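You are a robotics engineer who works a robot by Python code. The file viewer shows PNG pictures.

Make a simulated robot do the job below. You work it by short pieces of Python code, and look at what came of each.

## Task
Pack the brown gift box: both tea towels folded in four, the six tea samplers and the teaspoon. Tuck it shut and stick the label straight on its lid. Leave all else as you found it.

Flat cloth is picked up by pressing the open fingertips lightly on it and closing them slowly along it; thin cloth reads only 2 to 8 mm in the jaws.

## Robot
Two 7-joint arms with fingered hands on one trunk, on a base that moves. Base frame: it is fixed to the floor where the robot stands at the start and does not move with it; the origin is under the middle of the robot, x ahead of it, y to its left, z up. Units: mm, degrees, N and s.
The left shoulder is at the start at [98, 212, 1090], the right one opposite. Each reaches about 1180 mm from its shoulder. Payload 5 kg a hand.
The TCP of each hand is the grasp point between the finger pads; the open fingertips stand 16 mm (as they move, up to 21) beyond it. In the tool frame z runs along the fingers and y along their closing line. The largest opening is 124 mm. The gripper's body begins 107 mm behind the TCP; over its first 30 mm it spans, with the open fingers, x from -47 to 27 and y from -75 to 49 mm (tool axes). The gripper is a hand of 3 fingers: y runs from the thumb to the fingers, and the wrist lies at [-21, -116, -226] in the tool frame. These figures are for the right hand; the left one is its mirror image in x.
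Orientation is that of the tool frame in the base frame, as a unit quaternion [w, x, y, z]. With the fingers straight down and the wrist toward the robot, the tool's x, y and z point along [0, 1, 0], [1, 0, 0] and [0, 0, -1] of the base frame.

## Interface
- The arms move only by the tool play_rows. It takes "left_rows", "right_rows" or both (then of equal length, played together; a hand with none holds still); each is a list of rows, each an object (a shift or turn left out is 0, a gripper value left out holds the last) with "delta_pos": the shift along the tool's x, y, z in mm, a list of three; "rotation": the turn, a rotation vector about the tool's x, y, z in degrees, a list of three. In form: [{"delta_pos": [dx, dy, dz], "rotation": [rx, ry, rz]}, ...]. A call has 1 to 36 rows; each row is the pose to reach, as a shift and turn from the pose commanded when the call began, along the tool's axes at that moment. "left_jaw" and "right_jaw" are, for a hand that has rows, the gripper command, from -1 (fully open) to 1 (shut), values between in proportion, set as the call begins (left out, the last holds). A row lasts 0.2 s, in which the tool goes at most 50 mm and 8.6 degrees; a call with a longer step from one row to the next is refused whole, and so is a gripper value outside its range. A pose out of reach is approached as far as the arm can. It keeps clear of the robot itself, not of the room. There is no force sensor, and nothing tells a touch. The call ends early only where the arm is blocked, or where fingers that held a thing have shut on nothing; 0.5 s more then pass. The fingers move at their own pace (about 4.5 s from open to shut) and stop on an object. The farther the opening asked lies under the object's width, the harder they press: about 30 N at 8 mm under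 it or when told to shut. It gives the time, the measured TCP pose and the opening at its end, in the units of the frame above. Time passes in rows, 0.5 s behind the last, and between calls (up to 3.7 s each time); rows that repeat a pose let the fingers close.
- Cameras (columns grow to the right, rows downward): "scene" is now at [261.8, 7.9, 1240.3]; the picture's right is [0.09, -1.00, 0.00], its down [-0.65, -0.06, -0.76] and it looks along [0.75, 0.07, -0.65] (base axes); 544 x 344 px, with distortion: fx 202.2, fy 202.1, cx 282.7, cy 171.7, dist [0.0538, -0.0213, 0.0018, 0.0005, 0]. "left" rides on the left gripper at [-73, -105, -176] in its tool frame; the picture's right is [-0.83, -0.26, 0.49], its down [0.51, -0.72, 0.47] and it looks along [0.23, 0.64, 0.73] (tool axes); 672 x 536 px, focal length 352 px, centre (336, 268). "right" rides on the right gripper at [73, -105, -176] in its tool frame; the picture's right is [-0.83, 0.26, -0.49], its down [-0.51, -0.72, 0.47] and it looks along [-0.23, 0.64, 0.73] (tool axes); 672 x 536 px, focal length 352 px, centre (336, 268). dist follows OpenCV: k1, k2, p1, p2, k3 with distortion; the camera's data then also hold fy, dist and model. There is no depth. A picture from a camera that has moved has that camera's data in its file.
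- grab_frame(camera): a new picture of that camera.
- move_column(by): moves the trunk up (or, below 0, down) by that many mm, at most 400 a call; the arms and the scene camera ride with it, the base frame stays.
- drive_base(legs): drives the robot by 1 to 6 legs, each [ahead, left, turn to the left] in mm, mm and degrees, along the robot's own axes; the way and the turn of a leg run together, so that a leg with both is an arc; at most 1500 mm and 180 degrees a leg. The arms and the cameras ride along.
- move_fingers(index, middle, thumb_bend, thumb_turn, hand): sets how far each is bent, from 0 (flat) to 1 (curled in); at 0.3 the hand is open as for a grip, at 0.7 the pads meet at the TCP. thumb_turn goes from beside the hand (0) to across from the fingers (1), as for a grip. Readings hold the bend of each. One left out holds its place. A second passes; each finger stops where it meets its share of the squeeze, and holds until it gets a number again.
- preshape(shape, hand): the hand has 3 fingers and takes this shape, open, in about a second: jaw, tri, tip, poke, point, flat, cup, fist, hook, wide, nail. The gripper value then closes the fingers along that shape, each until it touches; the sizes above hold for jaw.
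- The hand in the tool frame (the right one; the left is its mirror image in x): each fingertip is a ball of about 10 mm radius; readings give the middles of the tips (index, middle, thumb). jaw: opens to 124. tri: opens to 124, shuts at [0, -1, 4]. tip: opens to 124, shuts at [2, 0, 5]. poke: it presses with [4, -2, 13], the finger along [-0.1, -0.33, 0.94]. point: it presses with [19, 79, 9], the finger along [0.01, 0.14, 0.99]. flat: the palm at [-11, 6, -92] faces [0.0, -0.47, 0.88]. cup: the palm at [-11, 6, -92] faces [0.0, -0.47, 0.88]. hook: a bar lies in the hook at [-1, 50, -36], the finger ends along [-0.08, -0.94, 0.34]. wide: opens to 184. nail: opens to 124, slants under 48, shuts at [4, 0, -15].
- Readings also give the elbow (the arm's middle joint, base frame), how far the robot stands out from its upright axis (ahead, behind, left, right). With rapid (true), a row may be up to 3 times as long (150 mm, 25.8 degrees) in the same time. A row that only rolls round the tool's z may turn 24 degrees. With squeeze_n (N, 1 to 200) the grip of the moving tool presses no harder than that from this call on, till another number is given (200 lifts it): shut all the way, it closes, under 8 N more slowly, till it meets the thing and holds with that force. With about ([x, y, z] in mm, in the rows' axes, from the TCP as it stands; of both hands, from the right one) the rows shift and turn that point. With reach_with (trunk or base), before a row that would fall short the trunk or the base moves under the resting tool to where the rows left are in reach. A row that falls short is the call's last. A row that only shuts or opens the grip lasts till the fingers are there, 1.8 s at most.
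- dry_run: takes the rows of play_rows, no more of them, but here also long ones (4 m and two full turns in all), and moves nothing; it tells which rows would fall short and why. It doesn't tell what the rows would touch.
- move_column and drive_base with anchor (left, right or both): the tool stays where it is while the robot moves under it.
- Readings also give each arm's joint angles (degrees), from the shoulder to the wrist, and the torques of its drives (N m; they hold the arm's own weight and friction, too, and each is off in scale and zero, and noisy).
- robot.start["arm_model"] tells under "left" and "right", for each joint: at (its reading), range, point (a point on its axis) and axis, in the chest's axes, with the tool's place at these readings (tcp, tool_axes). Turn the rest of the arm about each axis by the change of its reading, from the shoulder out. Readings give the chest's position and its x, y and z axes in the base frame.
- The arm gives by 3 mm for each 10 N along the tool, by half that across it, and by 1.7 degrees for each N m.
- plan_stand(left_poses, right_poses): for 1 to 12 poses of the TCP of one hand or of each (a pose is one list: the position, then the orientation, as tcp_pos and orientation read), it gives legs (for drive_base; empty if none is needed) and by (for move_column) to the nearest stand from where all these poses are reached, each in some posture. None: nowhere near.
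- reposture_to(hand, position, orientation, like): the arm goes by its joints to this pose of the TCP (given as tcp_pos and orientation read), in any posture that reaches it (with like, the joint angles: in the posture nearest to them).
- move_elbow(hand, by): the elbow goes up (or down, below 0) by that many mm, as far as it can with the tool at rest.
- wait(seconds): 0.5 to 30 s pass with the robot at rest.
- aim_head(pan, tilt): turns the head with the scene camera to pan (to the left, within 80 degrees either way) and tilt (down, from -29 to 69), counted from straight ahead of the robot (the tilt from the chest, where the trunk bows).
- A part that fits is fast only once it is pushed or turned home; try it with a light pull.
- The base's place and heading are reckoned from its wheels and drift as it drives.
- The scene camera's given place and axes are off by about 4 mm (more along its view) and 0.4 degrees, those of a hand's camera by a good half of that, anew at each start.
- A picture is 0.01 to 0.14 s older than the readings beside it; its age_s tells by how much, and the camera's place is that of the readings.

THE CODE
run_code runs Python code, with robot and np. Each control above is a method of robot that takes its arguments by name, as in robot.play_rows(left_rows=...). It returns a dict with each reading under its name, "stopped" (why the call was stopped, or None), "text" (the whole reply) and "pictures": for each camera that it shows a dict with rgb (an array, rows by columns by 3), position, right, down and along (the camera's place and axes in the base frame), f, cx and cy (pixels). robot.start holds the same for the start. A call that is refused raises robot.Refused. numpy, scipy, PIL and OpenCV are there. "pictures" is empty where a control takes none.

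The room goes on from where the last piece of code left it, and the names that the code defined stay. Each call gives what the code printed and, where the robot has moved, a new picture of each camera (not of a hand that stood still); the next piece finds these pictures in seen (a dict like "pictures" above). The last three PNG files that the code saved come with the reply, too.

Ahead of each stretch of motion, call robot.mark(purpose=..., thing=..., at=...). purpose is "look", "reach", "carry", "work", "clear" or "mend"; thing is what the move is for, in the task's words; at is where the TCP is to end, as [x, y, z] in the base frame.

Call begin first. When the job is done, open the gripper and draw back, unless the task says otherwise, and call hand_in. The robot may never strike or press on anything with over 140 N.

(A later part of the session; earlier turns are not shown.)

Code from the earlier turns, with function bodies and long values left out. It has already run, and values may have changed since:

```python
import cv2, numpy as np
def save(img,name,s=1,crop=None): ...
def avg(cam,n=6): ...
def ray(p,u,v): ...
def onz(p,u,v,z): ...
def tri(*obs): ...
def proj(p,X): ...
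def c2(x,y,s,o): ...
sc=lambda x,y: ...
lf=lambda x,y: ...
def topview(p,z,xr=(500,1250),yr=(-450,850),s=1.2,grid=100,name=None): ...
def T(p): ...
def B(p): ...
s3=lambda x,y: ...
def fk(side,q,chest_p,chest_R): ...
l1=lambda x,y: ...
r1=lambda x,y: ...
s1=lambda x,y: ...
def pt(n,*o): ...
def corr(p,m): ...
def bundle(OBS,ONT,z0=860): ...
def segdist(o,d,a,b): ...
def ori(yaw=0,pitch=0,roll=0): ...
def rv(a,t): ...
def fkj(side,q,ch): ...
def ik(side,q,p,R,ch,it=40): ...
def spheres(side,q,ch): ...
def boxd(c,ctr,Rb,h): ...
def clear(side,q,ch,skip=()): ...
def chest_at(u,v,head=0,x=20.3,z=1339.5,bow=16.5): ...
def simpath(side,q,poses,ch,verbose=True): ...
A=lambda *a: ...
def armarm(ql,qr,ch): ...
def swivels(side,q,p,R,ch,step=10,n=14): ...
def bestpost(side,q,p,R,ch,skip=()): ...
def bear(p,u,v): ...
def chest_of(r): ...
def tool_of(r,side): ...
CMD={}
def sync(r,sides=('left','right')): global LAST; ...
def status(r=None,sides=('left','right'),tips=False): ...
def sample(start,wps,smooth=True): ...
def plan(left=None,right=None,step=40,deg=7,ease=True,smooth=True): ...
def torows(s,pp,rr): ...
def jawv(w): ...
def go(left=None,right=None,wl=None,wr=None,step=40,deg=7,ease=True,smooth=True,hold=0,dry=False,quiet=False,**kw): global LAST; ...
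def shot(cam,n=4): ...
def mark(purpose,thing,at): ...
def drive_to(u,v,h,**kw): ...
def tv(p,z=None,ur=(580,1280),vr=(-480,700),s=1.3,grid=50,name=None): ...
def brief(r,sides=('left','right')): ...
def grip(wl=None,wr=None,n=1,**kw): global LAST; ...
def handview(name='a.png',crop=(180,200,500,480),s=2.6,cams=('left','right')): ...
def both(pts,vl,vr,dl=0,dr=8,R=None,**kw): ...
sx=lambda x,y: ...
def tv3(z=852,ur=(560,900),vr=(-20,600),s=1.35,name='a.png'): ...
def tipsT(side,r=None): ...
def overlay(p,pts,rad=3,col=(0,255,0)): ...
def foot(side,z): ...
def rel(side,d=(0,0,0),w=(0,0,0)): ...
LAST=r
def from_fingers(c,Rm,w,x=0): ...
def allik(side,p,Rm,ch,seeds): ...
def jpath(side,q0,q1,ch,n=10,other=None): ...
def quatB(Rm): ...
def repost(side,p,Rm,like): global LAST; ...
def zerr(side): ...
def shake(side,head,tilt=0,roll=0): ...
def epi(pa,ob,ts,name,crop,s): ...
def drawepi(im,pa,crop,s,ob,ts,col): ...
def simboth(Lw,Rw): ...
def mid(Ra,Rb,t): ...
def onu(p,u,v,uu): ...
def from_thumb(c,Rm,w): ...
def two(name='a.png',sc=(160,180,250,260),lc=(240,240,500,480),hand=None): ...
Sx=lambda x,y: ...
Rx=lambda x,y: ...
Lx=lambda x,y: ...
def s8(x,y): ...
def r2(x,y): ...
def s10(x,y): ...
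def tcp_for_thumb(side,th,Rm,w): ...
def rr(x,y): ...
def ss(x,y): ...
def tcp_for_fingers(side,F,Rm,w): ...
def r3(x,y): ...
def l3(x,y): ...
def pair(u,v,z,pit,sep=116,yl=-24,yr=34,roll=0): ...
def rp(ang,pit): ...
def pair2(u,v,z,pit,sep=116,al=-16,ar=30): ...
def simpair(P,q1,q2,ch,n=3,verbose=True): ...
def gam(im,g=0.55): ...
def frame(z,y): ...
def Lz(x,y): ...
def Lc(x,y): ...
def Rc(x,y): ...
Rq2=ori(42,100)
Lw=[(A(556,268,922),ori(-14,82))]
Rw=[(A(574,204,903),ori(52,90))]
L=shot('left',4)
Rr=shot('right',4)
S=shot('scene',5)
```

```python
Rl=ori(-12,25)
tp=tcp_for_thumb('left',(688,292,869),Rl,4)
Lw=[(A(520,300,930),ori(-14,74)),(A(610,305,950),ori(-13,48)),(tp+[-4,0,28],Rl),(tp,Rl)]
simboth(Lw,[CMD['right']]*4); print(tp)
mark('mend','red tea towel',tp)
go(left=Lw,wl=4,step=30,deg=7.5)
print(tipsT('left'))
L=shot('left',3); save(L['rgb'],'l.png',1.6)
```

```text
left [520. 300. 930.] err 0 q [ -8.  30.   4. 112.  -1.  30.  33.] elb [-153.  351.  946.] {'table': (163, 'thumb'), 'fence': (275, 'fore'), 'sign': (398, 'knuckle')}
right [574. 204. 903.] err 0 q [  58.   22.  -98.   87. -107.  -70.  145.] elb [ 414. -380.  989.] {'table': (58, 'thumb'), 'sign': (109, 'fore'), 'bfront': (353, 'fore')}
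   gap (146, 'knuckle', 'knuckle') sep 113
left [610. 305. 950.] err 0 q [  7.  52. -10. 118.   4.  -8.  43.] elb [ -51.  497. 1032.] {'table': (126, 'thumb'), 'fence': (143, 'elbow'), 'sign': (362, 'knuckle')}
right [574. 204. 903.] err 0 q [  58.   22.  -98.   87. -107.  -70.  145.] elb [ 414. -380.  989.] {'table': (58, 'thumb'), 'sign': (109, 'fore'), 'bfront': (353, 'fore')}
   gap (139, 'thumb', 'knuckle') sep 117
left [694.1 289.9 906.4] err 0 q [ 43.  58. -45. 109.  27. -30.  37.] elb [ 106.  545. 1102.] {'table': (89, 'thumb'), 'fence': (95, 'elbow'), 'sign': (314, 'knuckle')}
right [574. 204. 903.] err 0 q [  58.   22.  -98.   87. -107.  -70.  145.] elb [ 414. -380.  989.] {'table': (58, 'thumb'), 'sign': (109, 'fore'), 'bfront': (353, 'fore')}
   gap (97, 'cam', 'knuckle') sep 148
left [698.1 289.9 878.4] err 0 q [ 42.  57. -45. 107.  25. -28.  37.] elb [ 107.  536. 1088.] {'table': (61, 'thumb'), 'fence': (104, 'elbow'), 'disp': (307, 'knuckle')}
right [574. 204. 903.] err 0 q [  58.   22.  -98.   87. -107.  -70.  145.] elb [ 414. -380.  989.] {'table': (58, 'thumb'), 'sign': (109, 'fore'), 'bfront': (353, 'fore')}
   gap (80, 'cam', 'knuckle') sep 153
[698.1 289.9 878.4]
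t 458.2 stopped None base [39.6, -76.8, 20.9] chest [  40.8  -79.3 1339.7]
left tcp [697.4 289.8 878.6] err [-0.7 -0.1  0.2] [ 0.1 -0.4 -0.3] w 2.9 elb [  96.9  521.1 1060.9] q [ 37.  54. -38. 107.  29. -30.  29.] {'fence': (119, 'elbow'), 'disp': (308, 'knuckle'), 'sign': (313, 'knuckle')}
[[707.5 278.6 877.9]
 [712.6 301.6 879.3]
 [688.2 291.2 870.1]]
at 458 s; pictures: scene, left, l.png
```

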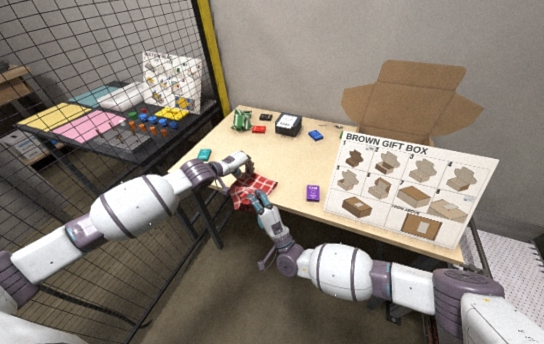

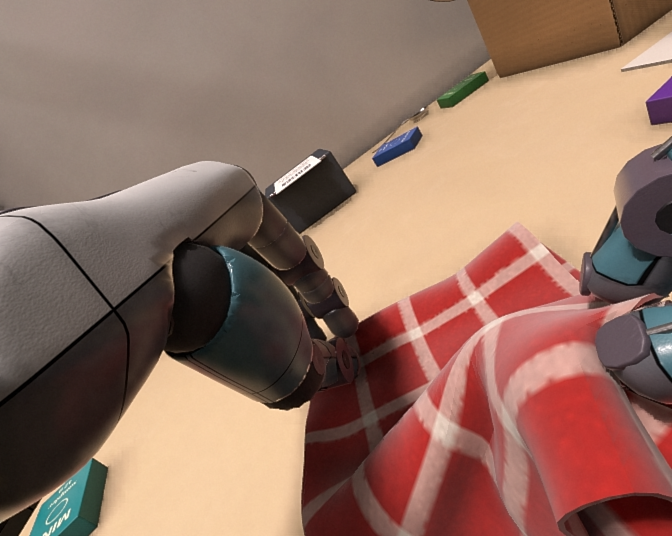

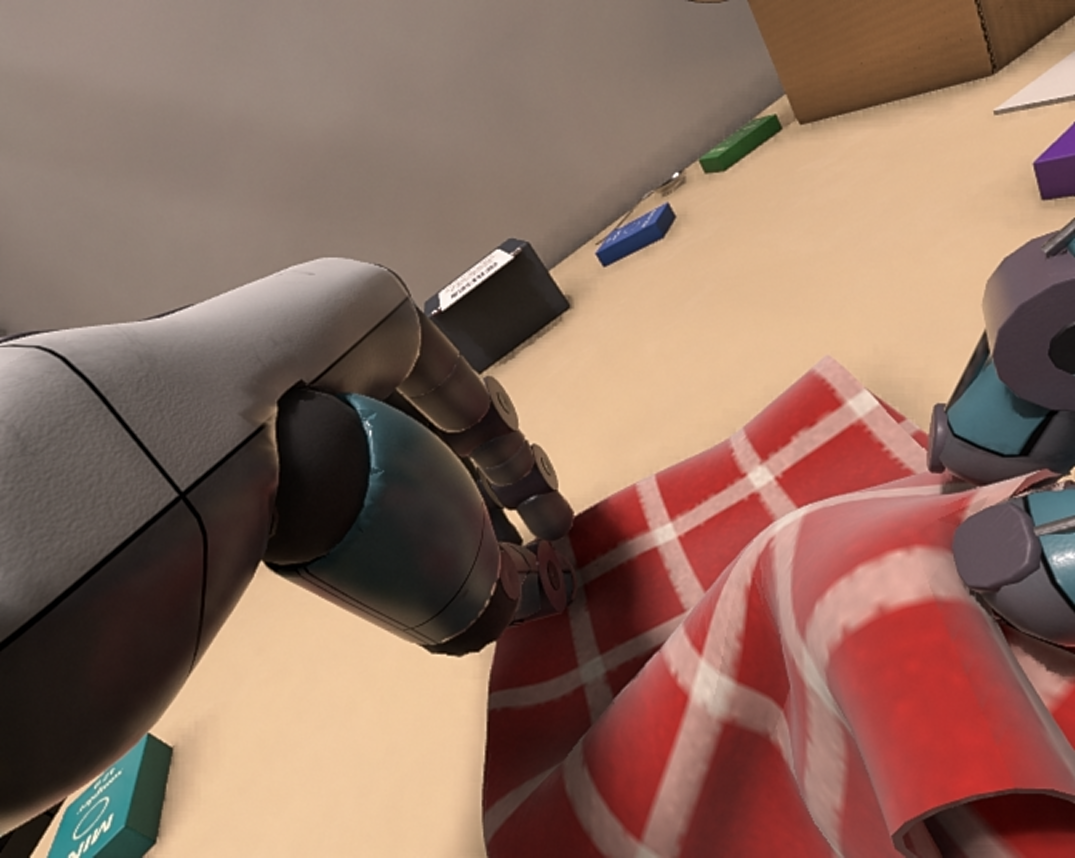

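```python
Rl=ori(-24,22)
t1=tcp_for_thumb('left',(690,268,878),Rl,4); t2=tcp_for_thumb('left',(688,250,866),Rl,4)
Lw=[(t1,Rl),(t2,Rl)]; simboth(Lw,[CMD['right']]*2)
t3=t2+[56,10,0]; Rw=[(A(634,203,886),ori(60,80))]; simboth([(t3,Rl)],Rw)
mark('mend','red tea towel',t3)
go(left=Lw,step=14)
go(left=[(t3,Rl)],right=Rw,step=9)
L=shot('left',4); Rr=shot('right',4); S=shot('scene',5)
save(S['rgb'],'s.png',7,(190,130,320,250))
save(L['rgb'],'l.png',1.6); save(gam(Rr['rgb'],.45),'r.png',3,(60,220,470,536))
```

```text
left [699.8 263.6 886.9] err 0 q [ 51.  58. -53. 104.  51. -25.  12.] elb [ 135.  546. 1116.] {'table': (74, 'thumb'), 'fence': (94, 'elbow'), 'sign': (288, 'knuckle')}
right [574. 204. 903.] err 0 q [  58.   22.  -98.   87. -107.  -70.  145.] elb [ 414. -379.  989.] {'table': (58, 'thumb'), 'sign': (109, 'fore'), 'bfront': (353, 'fore')}
   gap (98, 'cam', 'knuckle') sep 140
left [697.8 245.6 874.9] err 0 q [ 49.  56. -52. 104.  47. -26.  14.] elb [ 137.  537. 1101.] {'table': (62, 'thumb'), 'fence': (103, 'elbow'), 'sign': (270, 'knuckle')}
right [574. 204. 903.] err 0 q [  58.   22.  -98.   87. -107.  -70.  145.] elb [ 414. -379.  989.] {'table': (58, 'thumb'), 'sign': (109, 'fore'), 'bfront': (353, 'fore')}
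   gap (76, 'cam', 'knuckle') sep 134
left [753.8 255.6 874.9] err 0 q [ 57.  52. -57.  96.  55. -25.   7.] elb [ 183.  523. 1105.] {'table': (62, 'thumb'), 'fence': (117, 'elbow'), 'disp': (245, 'knuckle')}
right [634. 203. 886.] err 0 q [  66.   24. -101.   84. -105.  -59.  157.] elb [ 454. -392. 1035.] {'table': (-8, 'thumb'), 'sign': (43, 'fore'), 'bfront': (286, 'fore')}
   gap (90, 'cam', 'knuckle') sep 131
t 459.5 stopped None base [39.7, -76.8, 20.9] chest [  40.9  -79.4 1339.7]
left tcp [697.1 245.8 876. ] err [-0.7  0.1  1.1] [-0.3  0.  -0.2] w 2.9 elb [ 135.5  535.7 1099. ] q [ 49.  56. -51. 104.  48. -26.  13.] {'fence': (104, 'elbow'), 'sign': (270, 'knuckle'), 'disp': (302, 'knuckle')}
t 461.7 stopped None base [39.7, -76.8, 20.9] chest [  40.8  -79.5 1339.7]
left tcp [753.1 254.7 875.2] err [-0.7 -1.   0.3] [-0.3  0.  -0.3] w 2.9 elb [ 181.6  521.3 1100. ] q [ 56.  52. -55.  96.  56. -26.   5.] {'fence': (119, 'elbow'), 'disp': (246, 'knuckle'), 'sign': (282, 'knuckle')}
right tcp [632.6 202.8 886. ] err [-1.4 -0.2  0. ] [0.1 0.1 0.3] w 0.0 elb [ 455.  -391.8 1036. ] q [  66.   24. -101.   84. -105.  -59.  157.] {'sign': (44, 'fore'), 'bfront': (286, 'fore'), 'bleft': (287, 'fore')}
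at 462 s; pictures: scene, right, left, s.png, l.png, r.png
```

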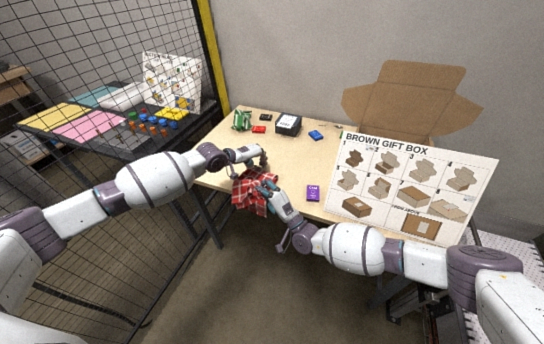

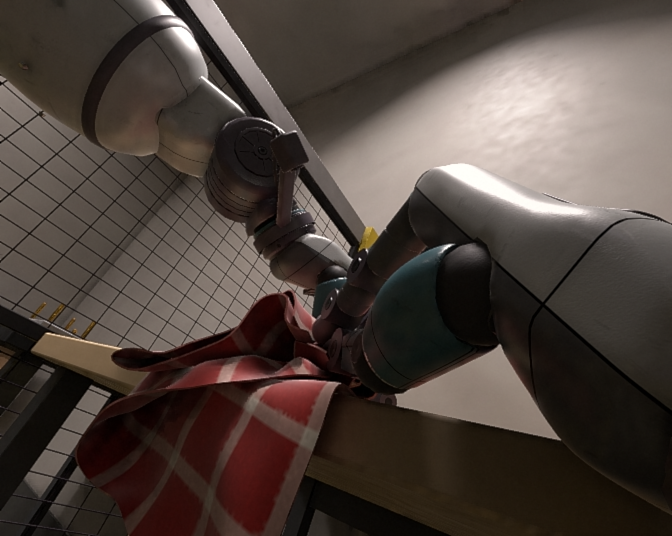

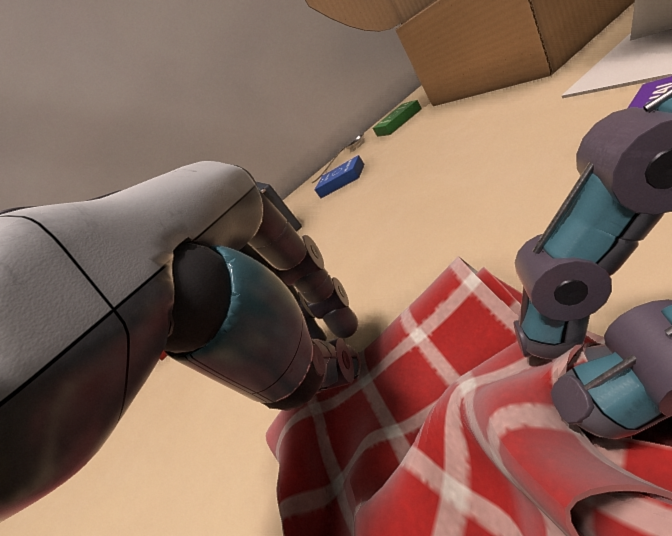

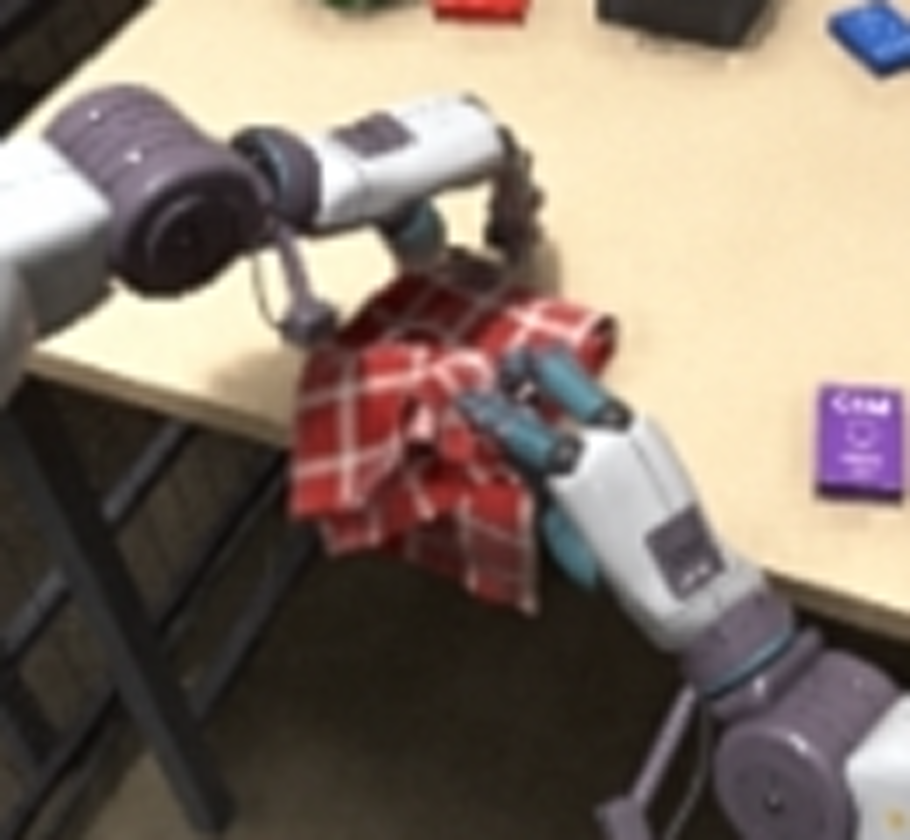

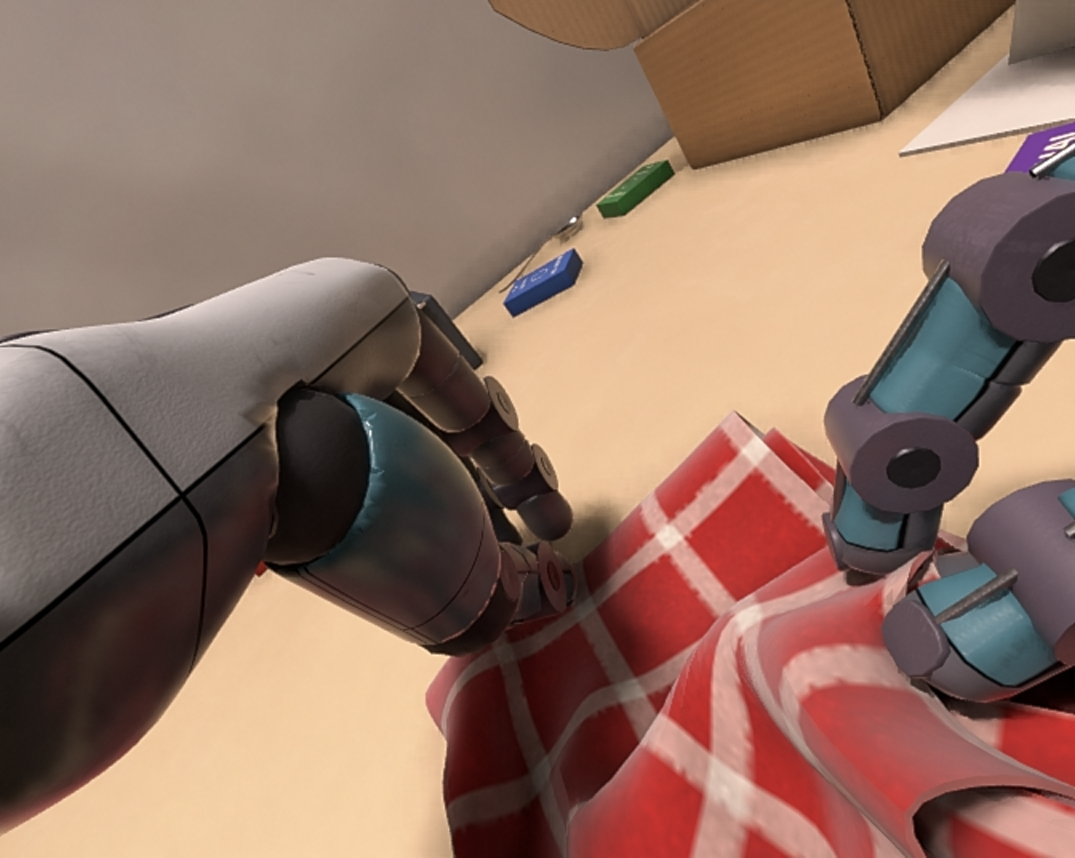

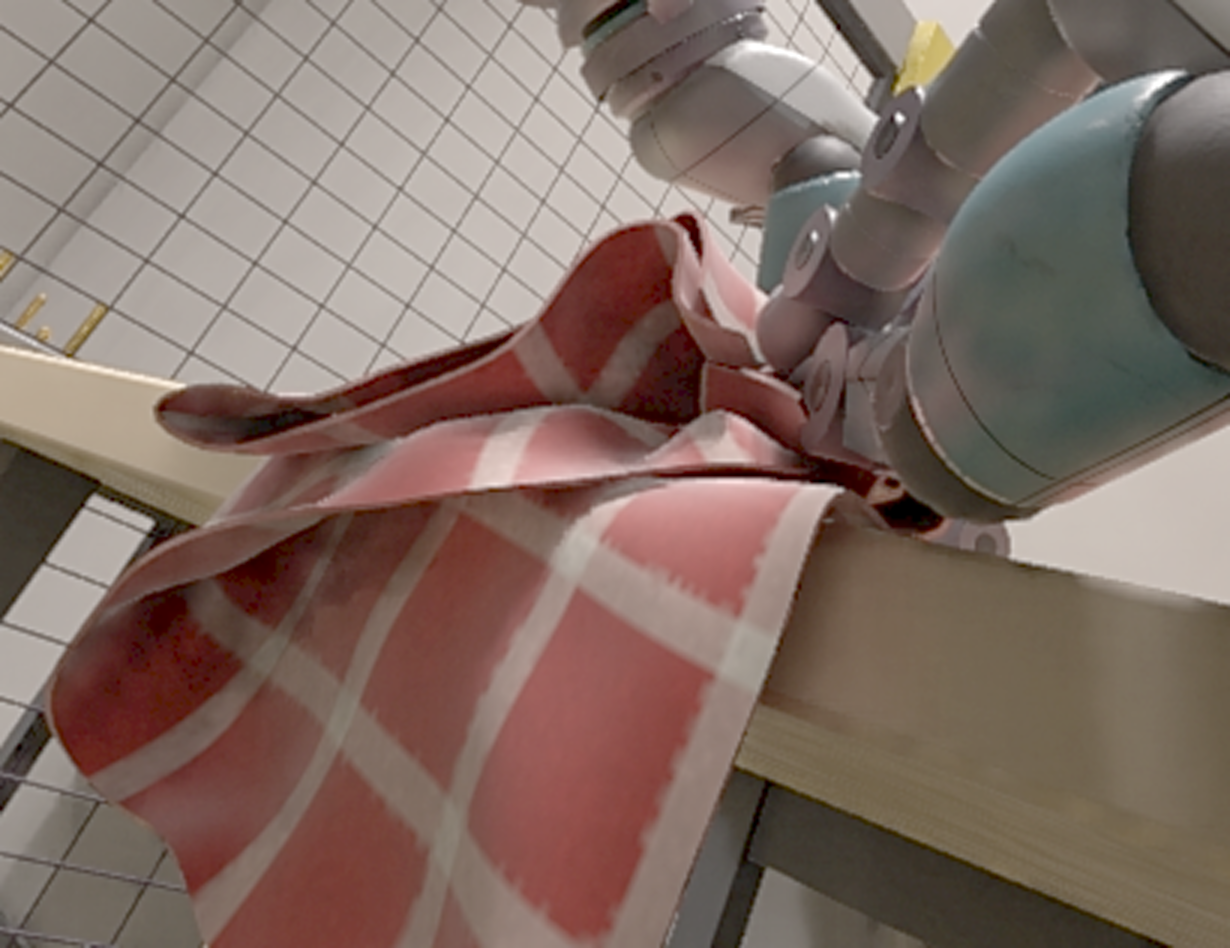

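```python
def Rc(x,y): return (Rr,60+x/3-.33,220+y/3-.33)
def Sc(x,y): return (S,190+x/7-.43,130+y/7-.43)
print('L1 edge',np.round(onu(*Rc(835,495),606)),np.round(onu(*Rc(755,690),604)),np.round(onu(*Sc(535,610),600)),np.round(onu(*Sc(527,480),604)))
print('L1 fold',np.round(onu(*Rc(50,700),585)),np.round(onu(*Sc(330,550),585)),'upper fold',np.round(onu(*Rc(160,405),580)),np.round(onu(*Sc(293,512),580)))
a=tv(S,862,(520,860),(100,420),3,50,'a.png')
```

```text
L1 edge [606. 173. 851.] [604. 173. 822.] [600. 174. 748.] [604. 173. 873.]
L1 fold [585. 318. 778.] [585. 302. 771.] upper fold [580. 346. 834.] [580. 317. 809.]
at 462 s; pictures: a.png
```

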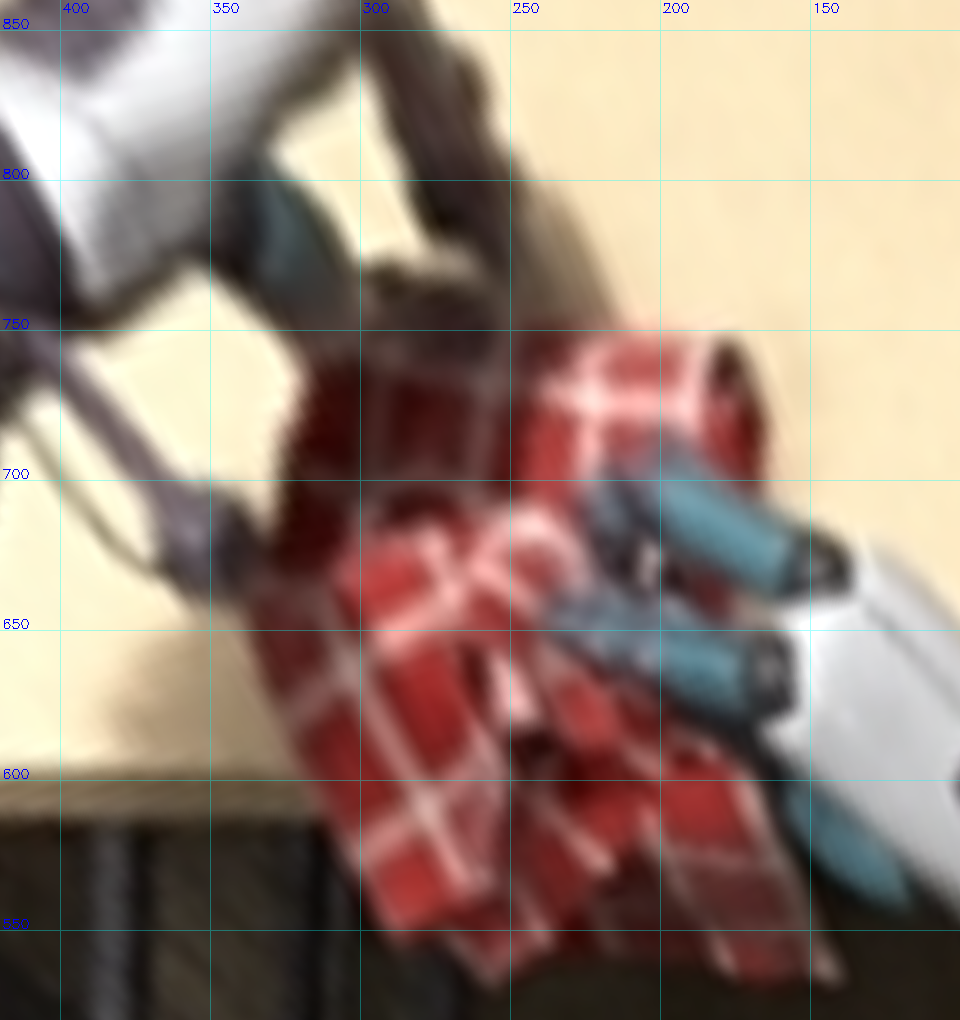

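```python
t4=tcp_for_thumb('left',(735,256,895),Rl,4); t5=tcp_for_thumb('left',(692,250,900),Rl,4)
Lw=[(t4,Rl),((t4+t5)/2,Rl),(t5,Rl)]
Rw=[(A(622,198,890),ori(58,82)),(A(588,186,880),ori(54,88)),(A(560,180,852),ori(50,96))]
simboth(Lw,Rw)
mark('mend','red tea towel',Rw[-1][0])
go(left=Lw,right=Rw,step=11)
L=shot('left',4); Rr=shot('right',4); S=shot('scene',5)
save(S['rgb'],'s.png',7,(190,130,320,250))
save(L['rgb'],'l.png',1.6); save(gam(Rr['rgb'],.45),'r.png',3,(60,220,470,536))
```

```text
left [744.8 251.6 903.9] err 0 q [ 56.  53. -54.  99.  54. -29.   8.] elb [ 175.  528. 1108.] {'table': (91, 'thumb'), 'fence': (112, 'elbow'), 'disp': (258, 'knuckle')}
right [622. 198. 890.] err 0 q [  64.   24. -100.   85. -104.  -61.  153.] elb [ 445. -395. 1026.] {'table': (6, 'thumb'), 'sign': (58, 'fore'), 'bfront': (301, 'fore')}
   gap (106, 'cam', 'knuckle') sep 135
left [723.3 248.6 906.4] err 0 q [ 53.  55. -52. 103.  52. -29.  11.] elb [ 158.  535. 1110.] {'table': (93, 'thumb'), 'fence': (105, 'elbow'), 'sign': (273, 'knuckle')}
right [588. 186. 880.] err 0 q [  59.   23.  -99.   85. -108.  -69.  150.] elb [ 420. -390.  998.] {'table': (43, 'thumb'), 'sign': (96, 'fore'), 'bfront': (339, 'fore')}
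   gap (126, 'cam', 'knuckle') sep 151
left [701.8 245.6 908.9] err 0 q [ 51.  57. -51. 106.  49. -29.  14.] elb [ 141.  542. 1112.] {'table': (96, 'thumb'), 'fence': (98, 'elbow'), 'sign': (270, 'knuckle')}
right [560. 180. 852.] err 0 q [  54.   19.  -99.   77. -113.  -81.  149.] elb [ 390. -358.  964.] {'table': (67, 'knuckle'), 'sign': (132, 'fore'), 'bfront': (372, 'fore')}
   gap (159, 'cam', 'knuckle') sep 166
t 464.4 stopped None base [39.7, -76.8, 20.9] chest [  40.9  -79.4 1339.8]
left tcp [701.5 244.9 910. ] err [-0.3 -0.8  1.1] [-0.2 -0.2 -0.2] w 2.9 elb [ 141.1  543.  1114. ] q [ 51.  57. -52. 106.  49. -29.  14.] {'fence': (97, 'elbow'), 'sign': (270, 'knuckle'), 'disp': (303, 'knuckle')}
right tcp [558.4 180.2 853. ] err [-1.6  0.2  1. ] [-0.  0. -0.] w 0.0 elb [ 390.2 -358.8  964. ] q [  54.   19. -100.   77. -113.  -81.  149.] {'sign': (133, 'fore'), 'bfront': (373, 'fore'), 'bleft': (375, 'fore')}
at 465 s; pictures: scene, right, left, s.png, l.png, r.png
```

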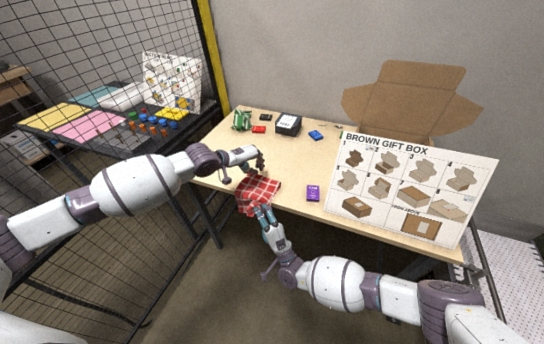

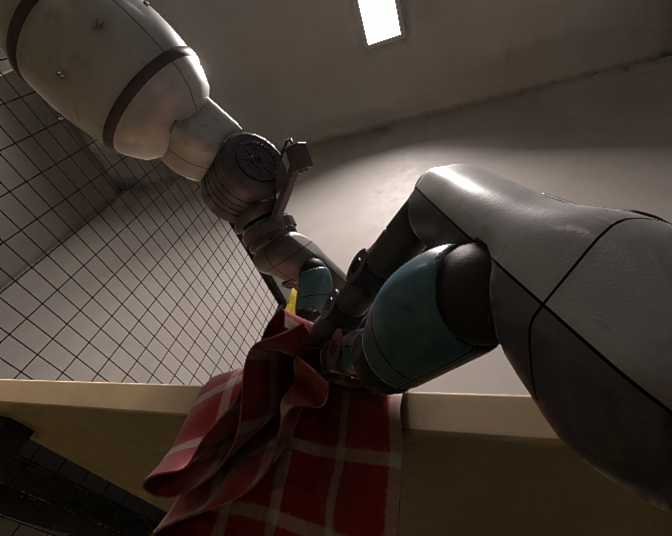

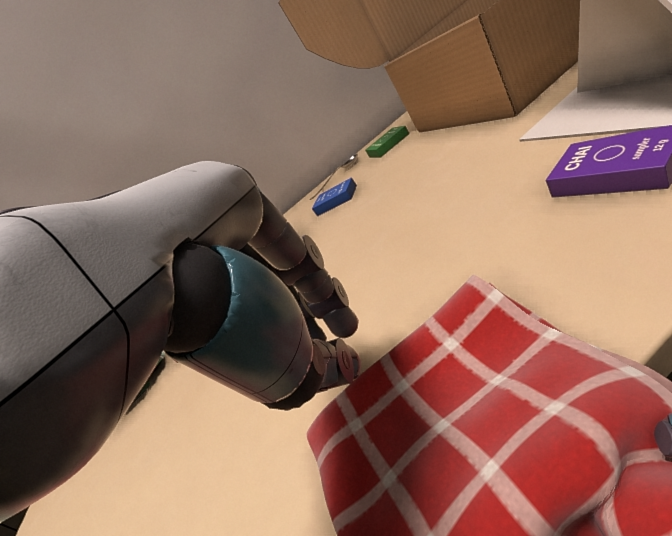

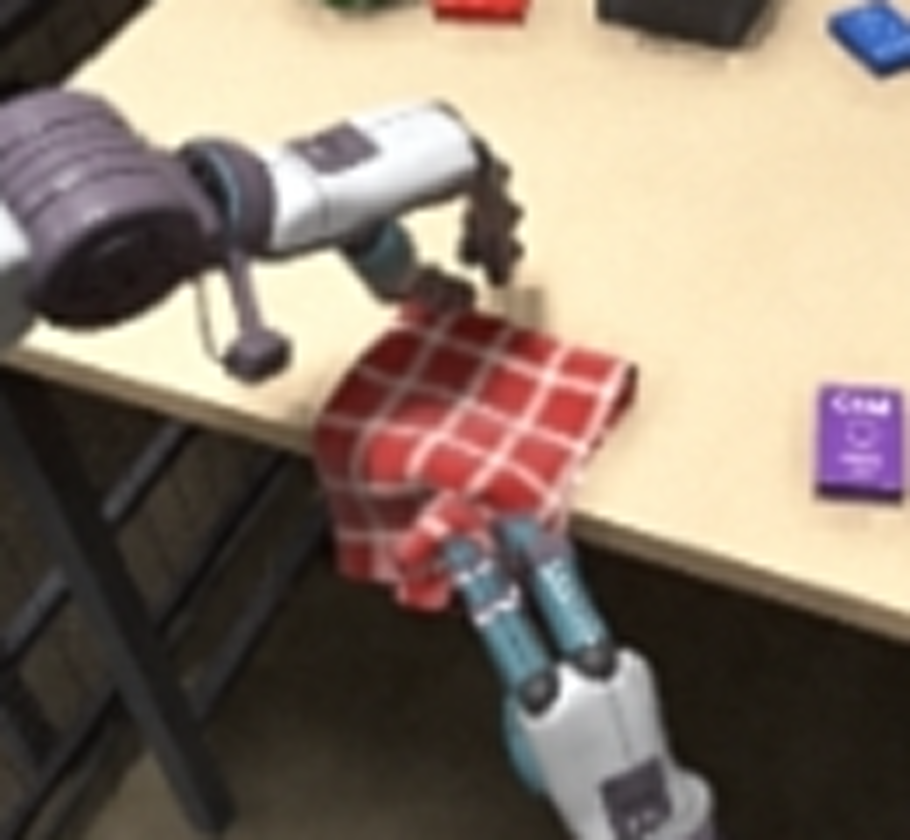

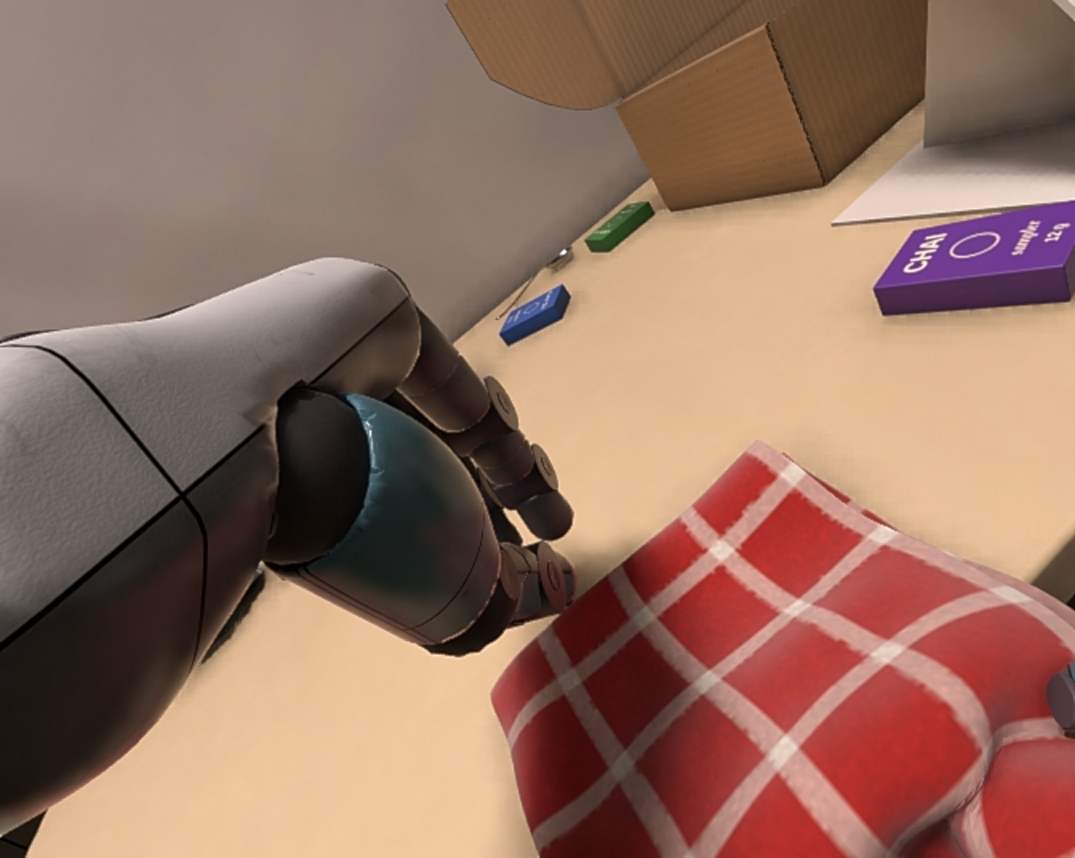

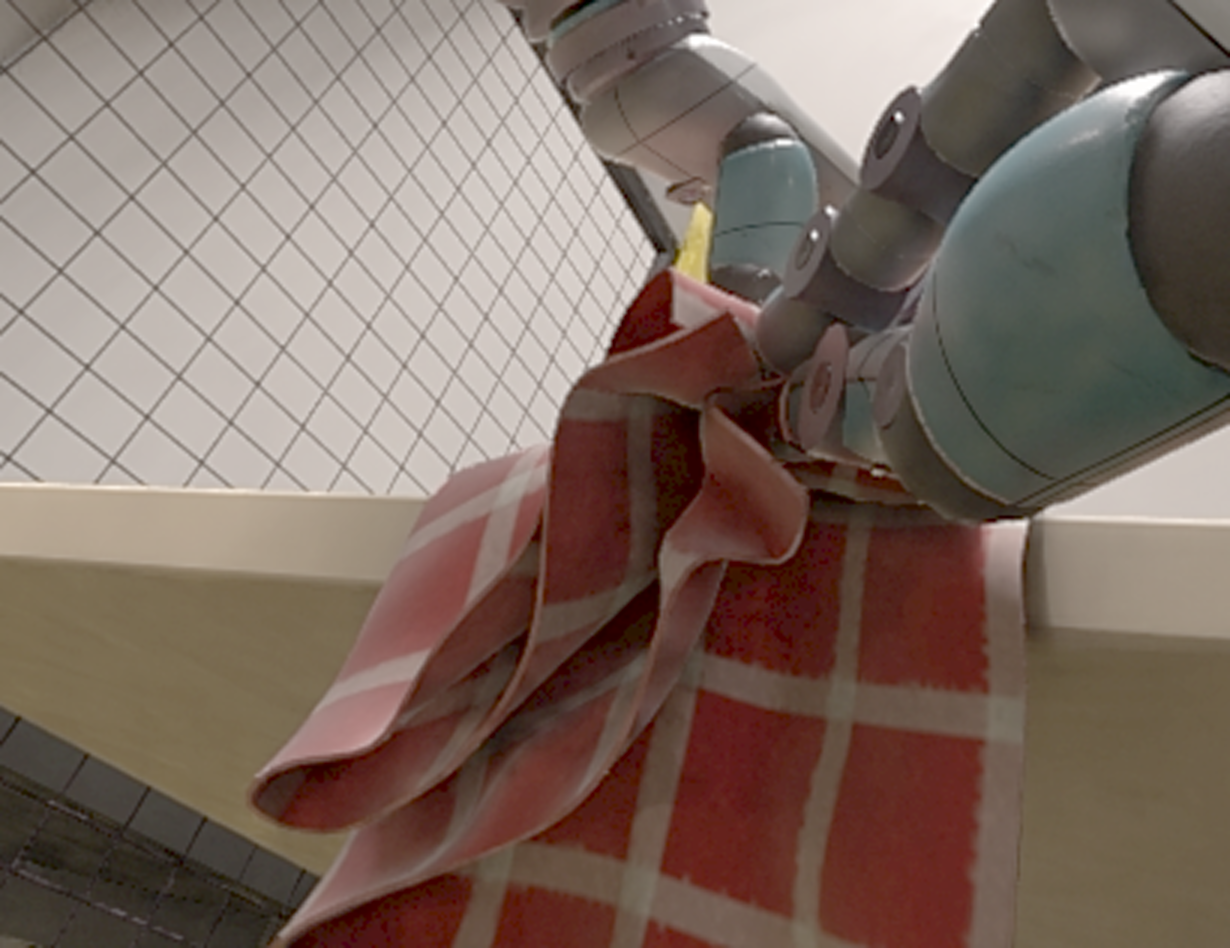

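```python
Rl=ori(-62,4)
Lw=[(A(692,240,905),ori(-45,12)),(A(682,238,872),Rl)]
q=simpath('left',LAST['left_joint angles'],Lw+[(A(735,240,870),Rl)],chest_of(LAST))
print(tv(S,862,(520,860),(100,420),3,50,'a.png') is None)
```

```text
left [692. 240. 905.] err 0 q [ 67.  57. -65.  98.  89. -38. -27.] elb [ 193.  547. 1160.] {'fence': (93, 'elbow'), 'table': (105, 'thumb'), 'sign': (255, 'knuckle')}
left [682. 238. 872.] err 0 q [ 70.  52. -66.  90.  97. -52. -48.] elb [ 231.  525. 1151.] {'table': (77, 'knuckle'), 'fence': (115, 'elbow'), 'sign': (240, 'knuckle')}
left [735. 240. 870.] err 0 q [ 72.  46. -66.  81.  98. -55. -52.] elb [ 273.  497. 1144.] {'table': (75, 'knuckle'), 'fence': (143, 'elbow'), 'disp': (244, 'knuckle')}
False
at 465 s; pictures: a.png
```

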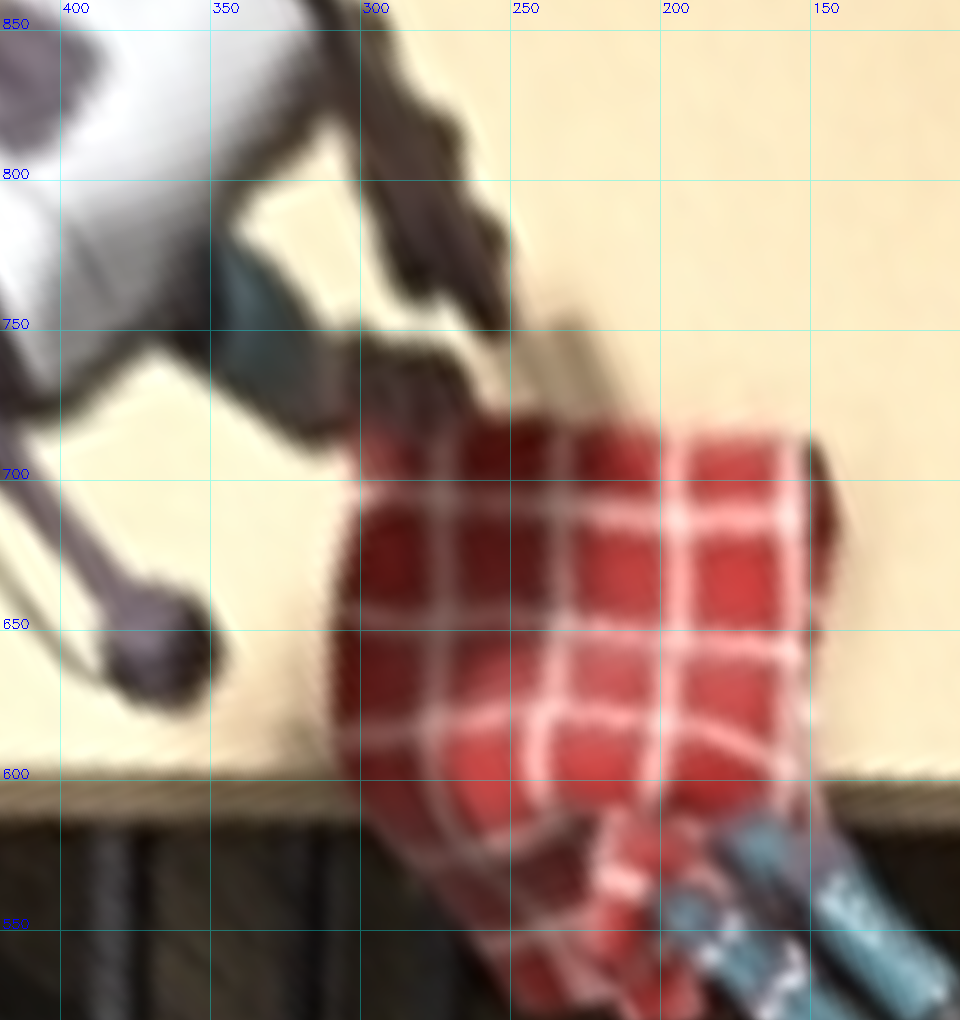

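```python
Rl=ori(-62,0)
mark('mend','red tea towel',(674,228,869))
go(left=[(A(688,236,905),ori(-50,7)),(A(675,228,886),Rl)],wl=50,step=14,deg=6,quiet=True)
go(left=[(A(674,228,868.5),Rl)],step=6)
print(tipsT('left'))
mark('clear','red tea towel',(510,135,845))
go(right=[(A(558,178,850),ori(50,94))],wr=26,hold=4,quiet=True)
go(right=[(A(535,155,842),ori(48,92)),(A(510,135,845),ori(44,90))],step=14)
L=shot('left',4); Rr=shot('right',4); S=shot('scene',5)
save(S['rgb'],'s.png',7,(190,130,320,250))
save(L['rgb'],'l.png',1.6); save(gam(Rr['rgb'],.45),'r.png',3,(60,220,470,536))
```

```text
t 468.6 stopped None base [39.7, -76.8, 20.9] chest [  40.7  -79.4 1339.7]
left tcp [673.2 228.1 870. ] err [-0.8  0.1  1.5] [-0.2 -0.1  0. ] w 48.5 elb [ 235.8  521.5 1146.9] q [ 69.  51. -66.  92.  91. -55. -42.] {'fence': (119, 'elbow'), 'sign': (225, 'knuckle'), 'disp': (303, 'knuckle')}
[[681.1 193.5 865.8]
 [702.8 205.5 865.4]
 [655.5 259.5 866. ]]
t 471.7 stopped None base [39.7, -76.8, 20.9] chest [  40.9  -79.5 1339.6]
right tcp [509.3 135.1 845.9] err [-0.7  0.1  0.9] [-0.1  0.   0.3] w 26.9 elb [ 358.8 -418.9  956. ] q [  50.   26.  -99.   89. -110.  -78.  137.] {'sign': (183, 'palm'), 'bfront': (425, 'knuckle'), 'bleft': (425, 'knuckle')}
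at 473 s; pictures: scene, right, left, s.png, l.png, r.png
```

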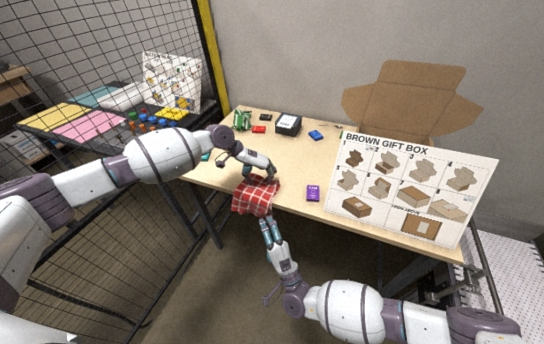

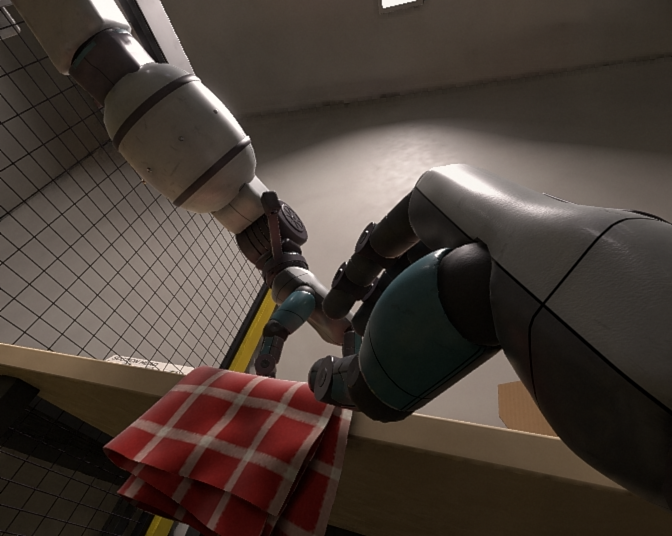

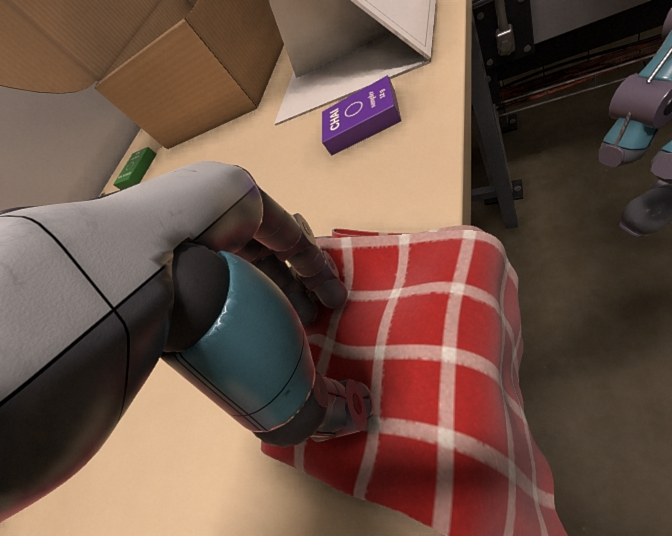

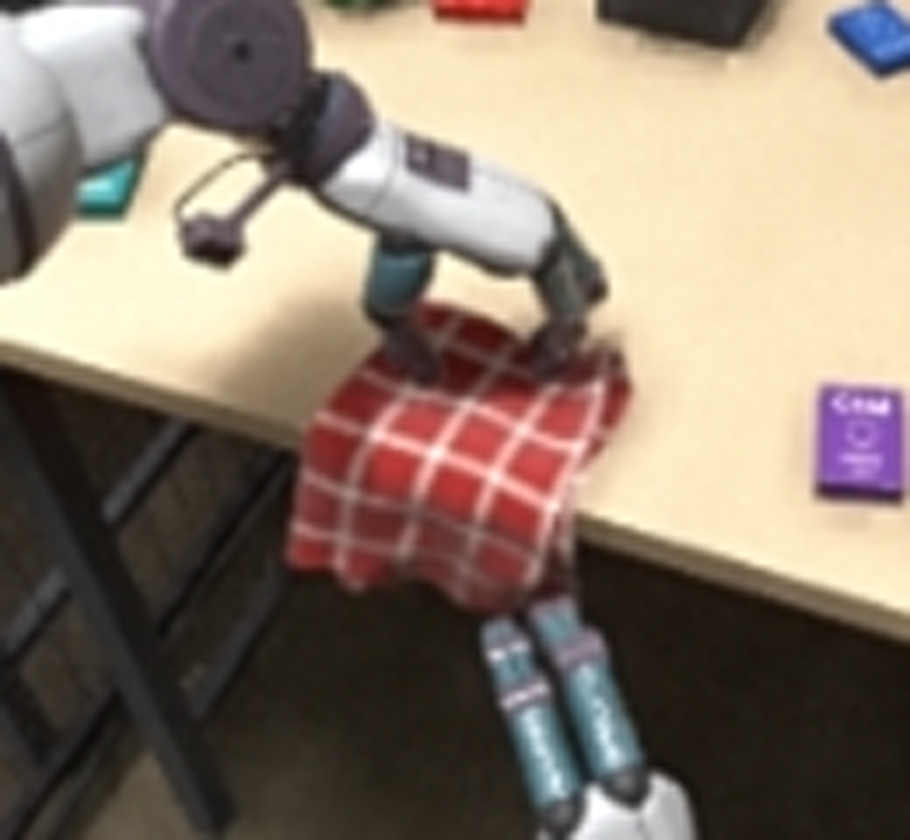

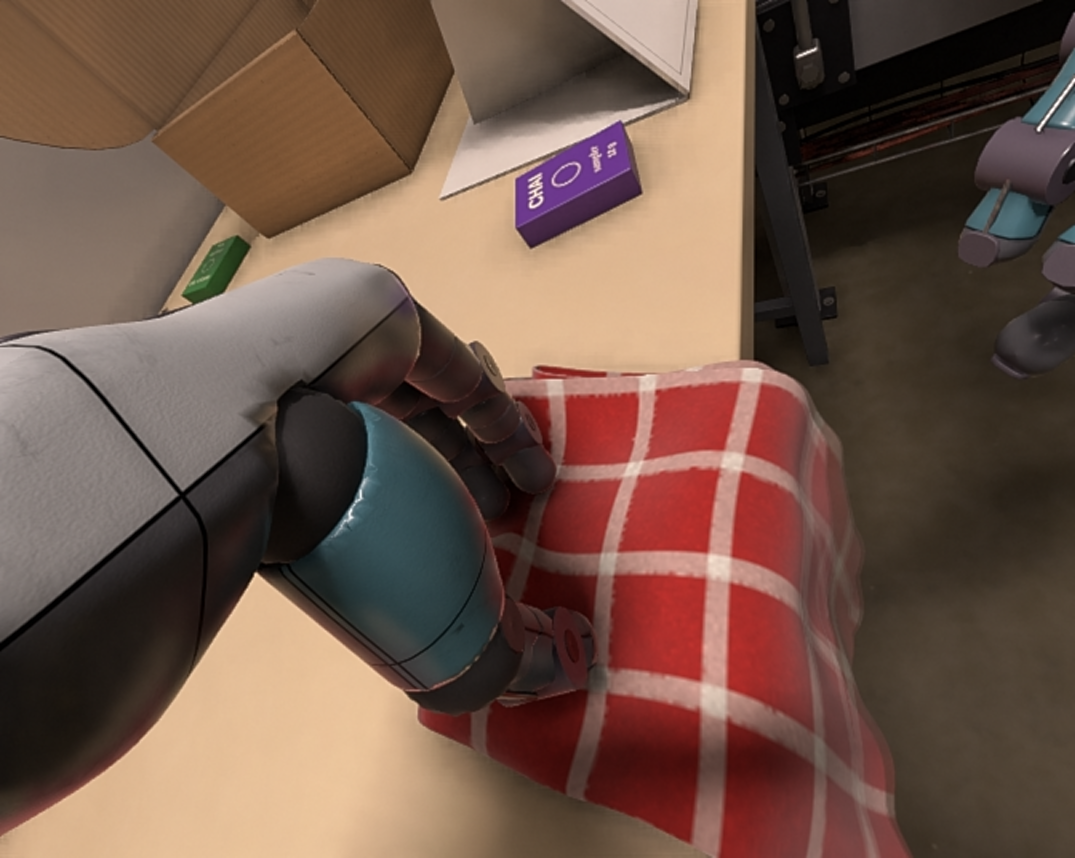

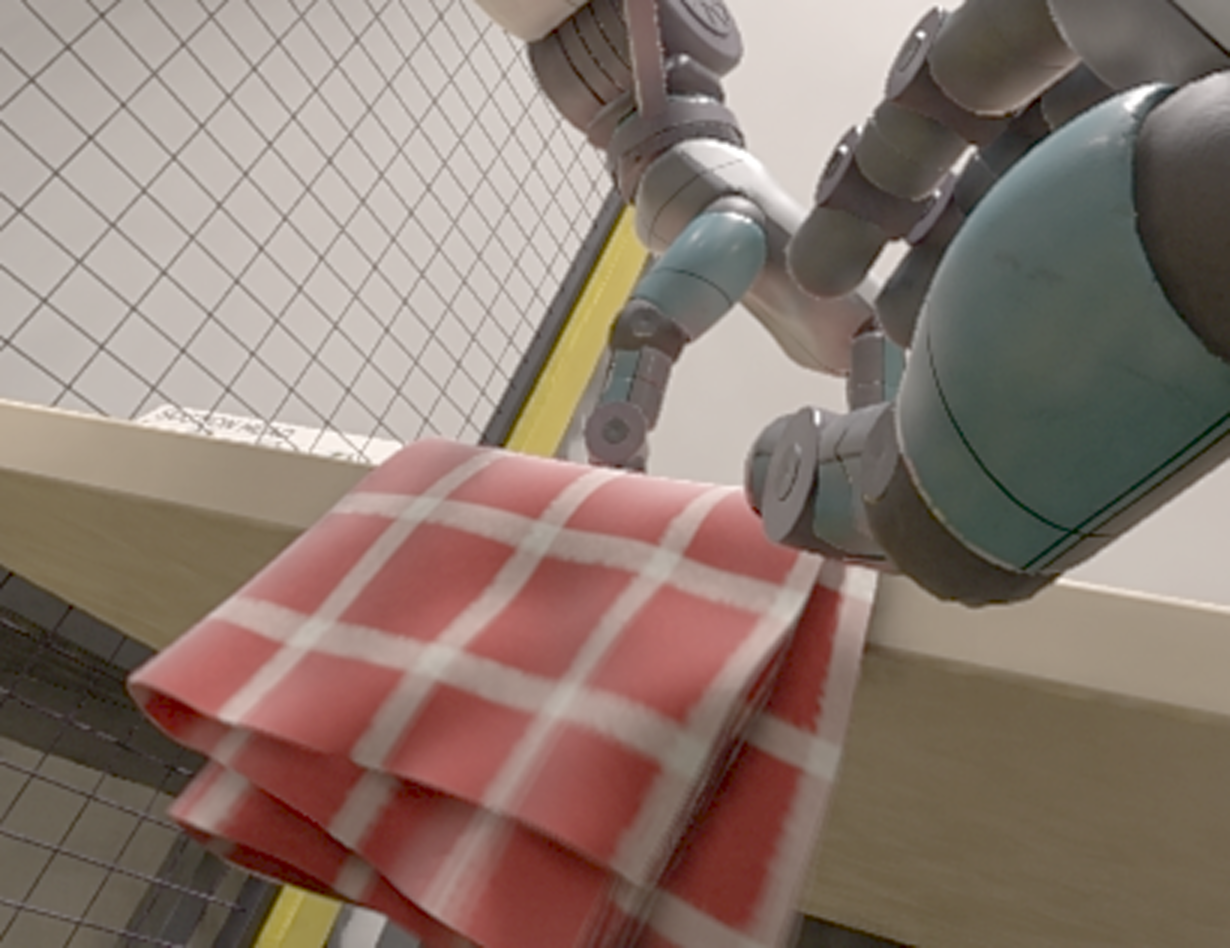

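```python
mark('mend','red tea towel',(722,228,868))
go(left=[(A(722,228,868),Rl)],step=8)
L=shot('left',6); Rr=shot('right',6); S=shot('scene',5)
save(S['rgb'],'s.png',7,(190,130,320,250))
save(L['rgb'],'l.png',1.6); save(gam(Rr['rgb'],.45),'r.png',4,(80,310,380,536))
```

```text
t 474.9 stopped None base [39.7, -76.8, 20.9] chest [  41.   -79.6 1339.6]
left tcp [721.1 228.3 869.1] err [-0.9  0.3  1.1] [-0.1  0.2  0. ] w 49.3 elb [ 272.9  494.4 1139.9] q [ 71.  45. -65.  84.  92. -58. -46.] {'fence': (145, 'elbow'), 'sign': (227, 'knuckle'), 'disp': (254, 'knuckle')}
at 476 s; pictures: scene, left, s.png, l.png, r.png
```

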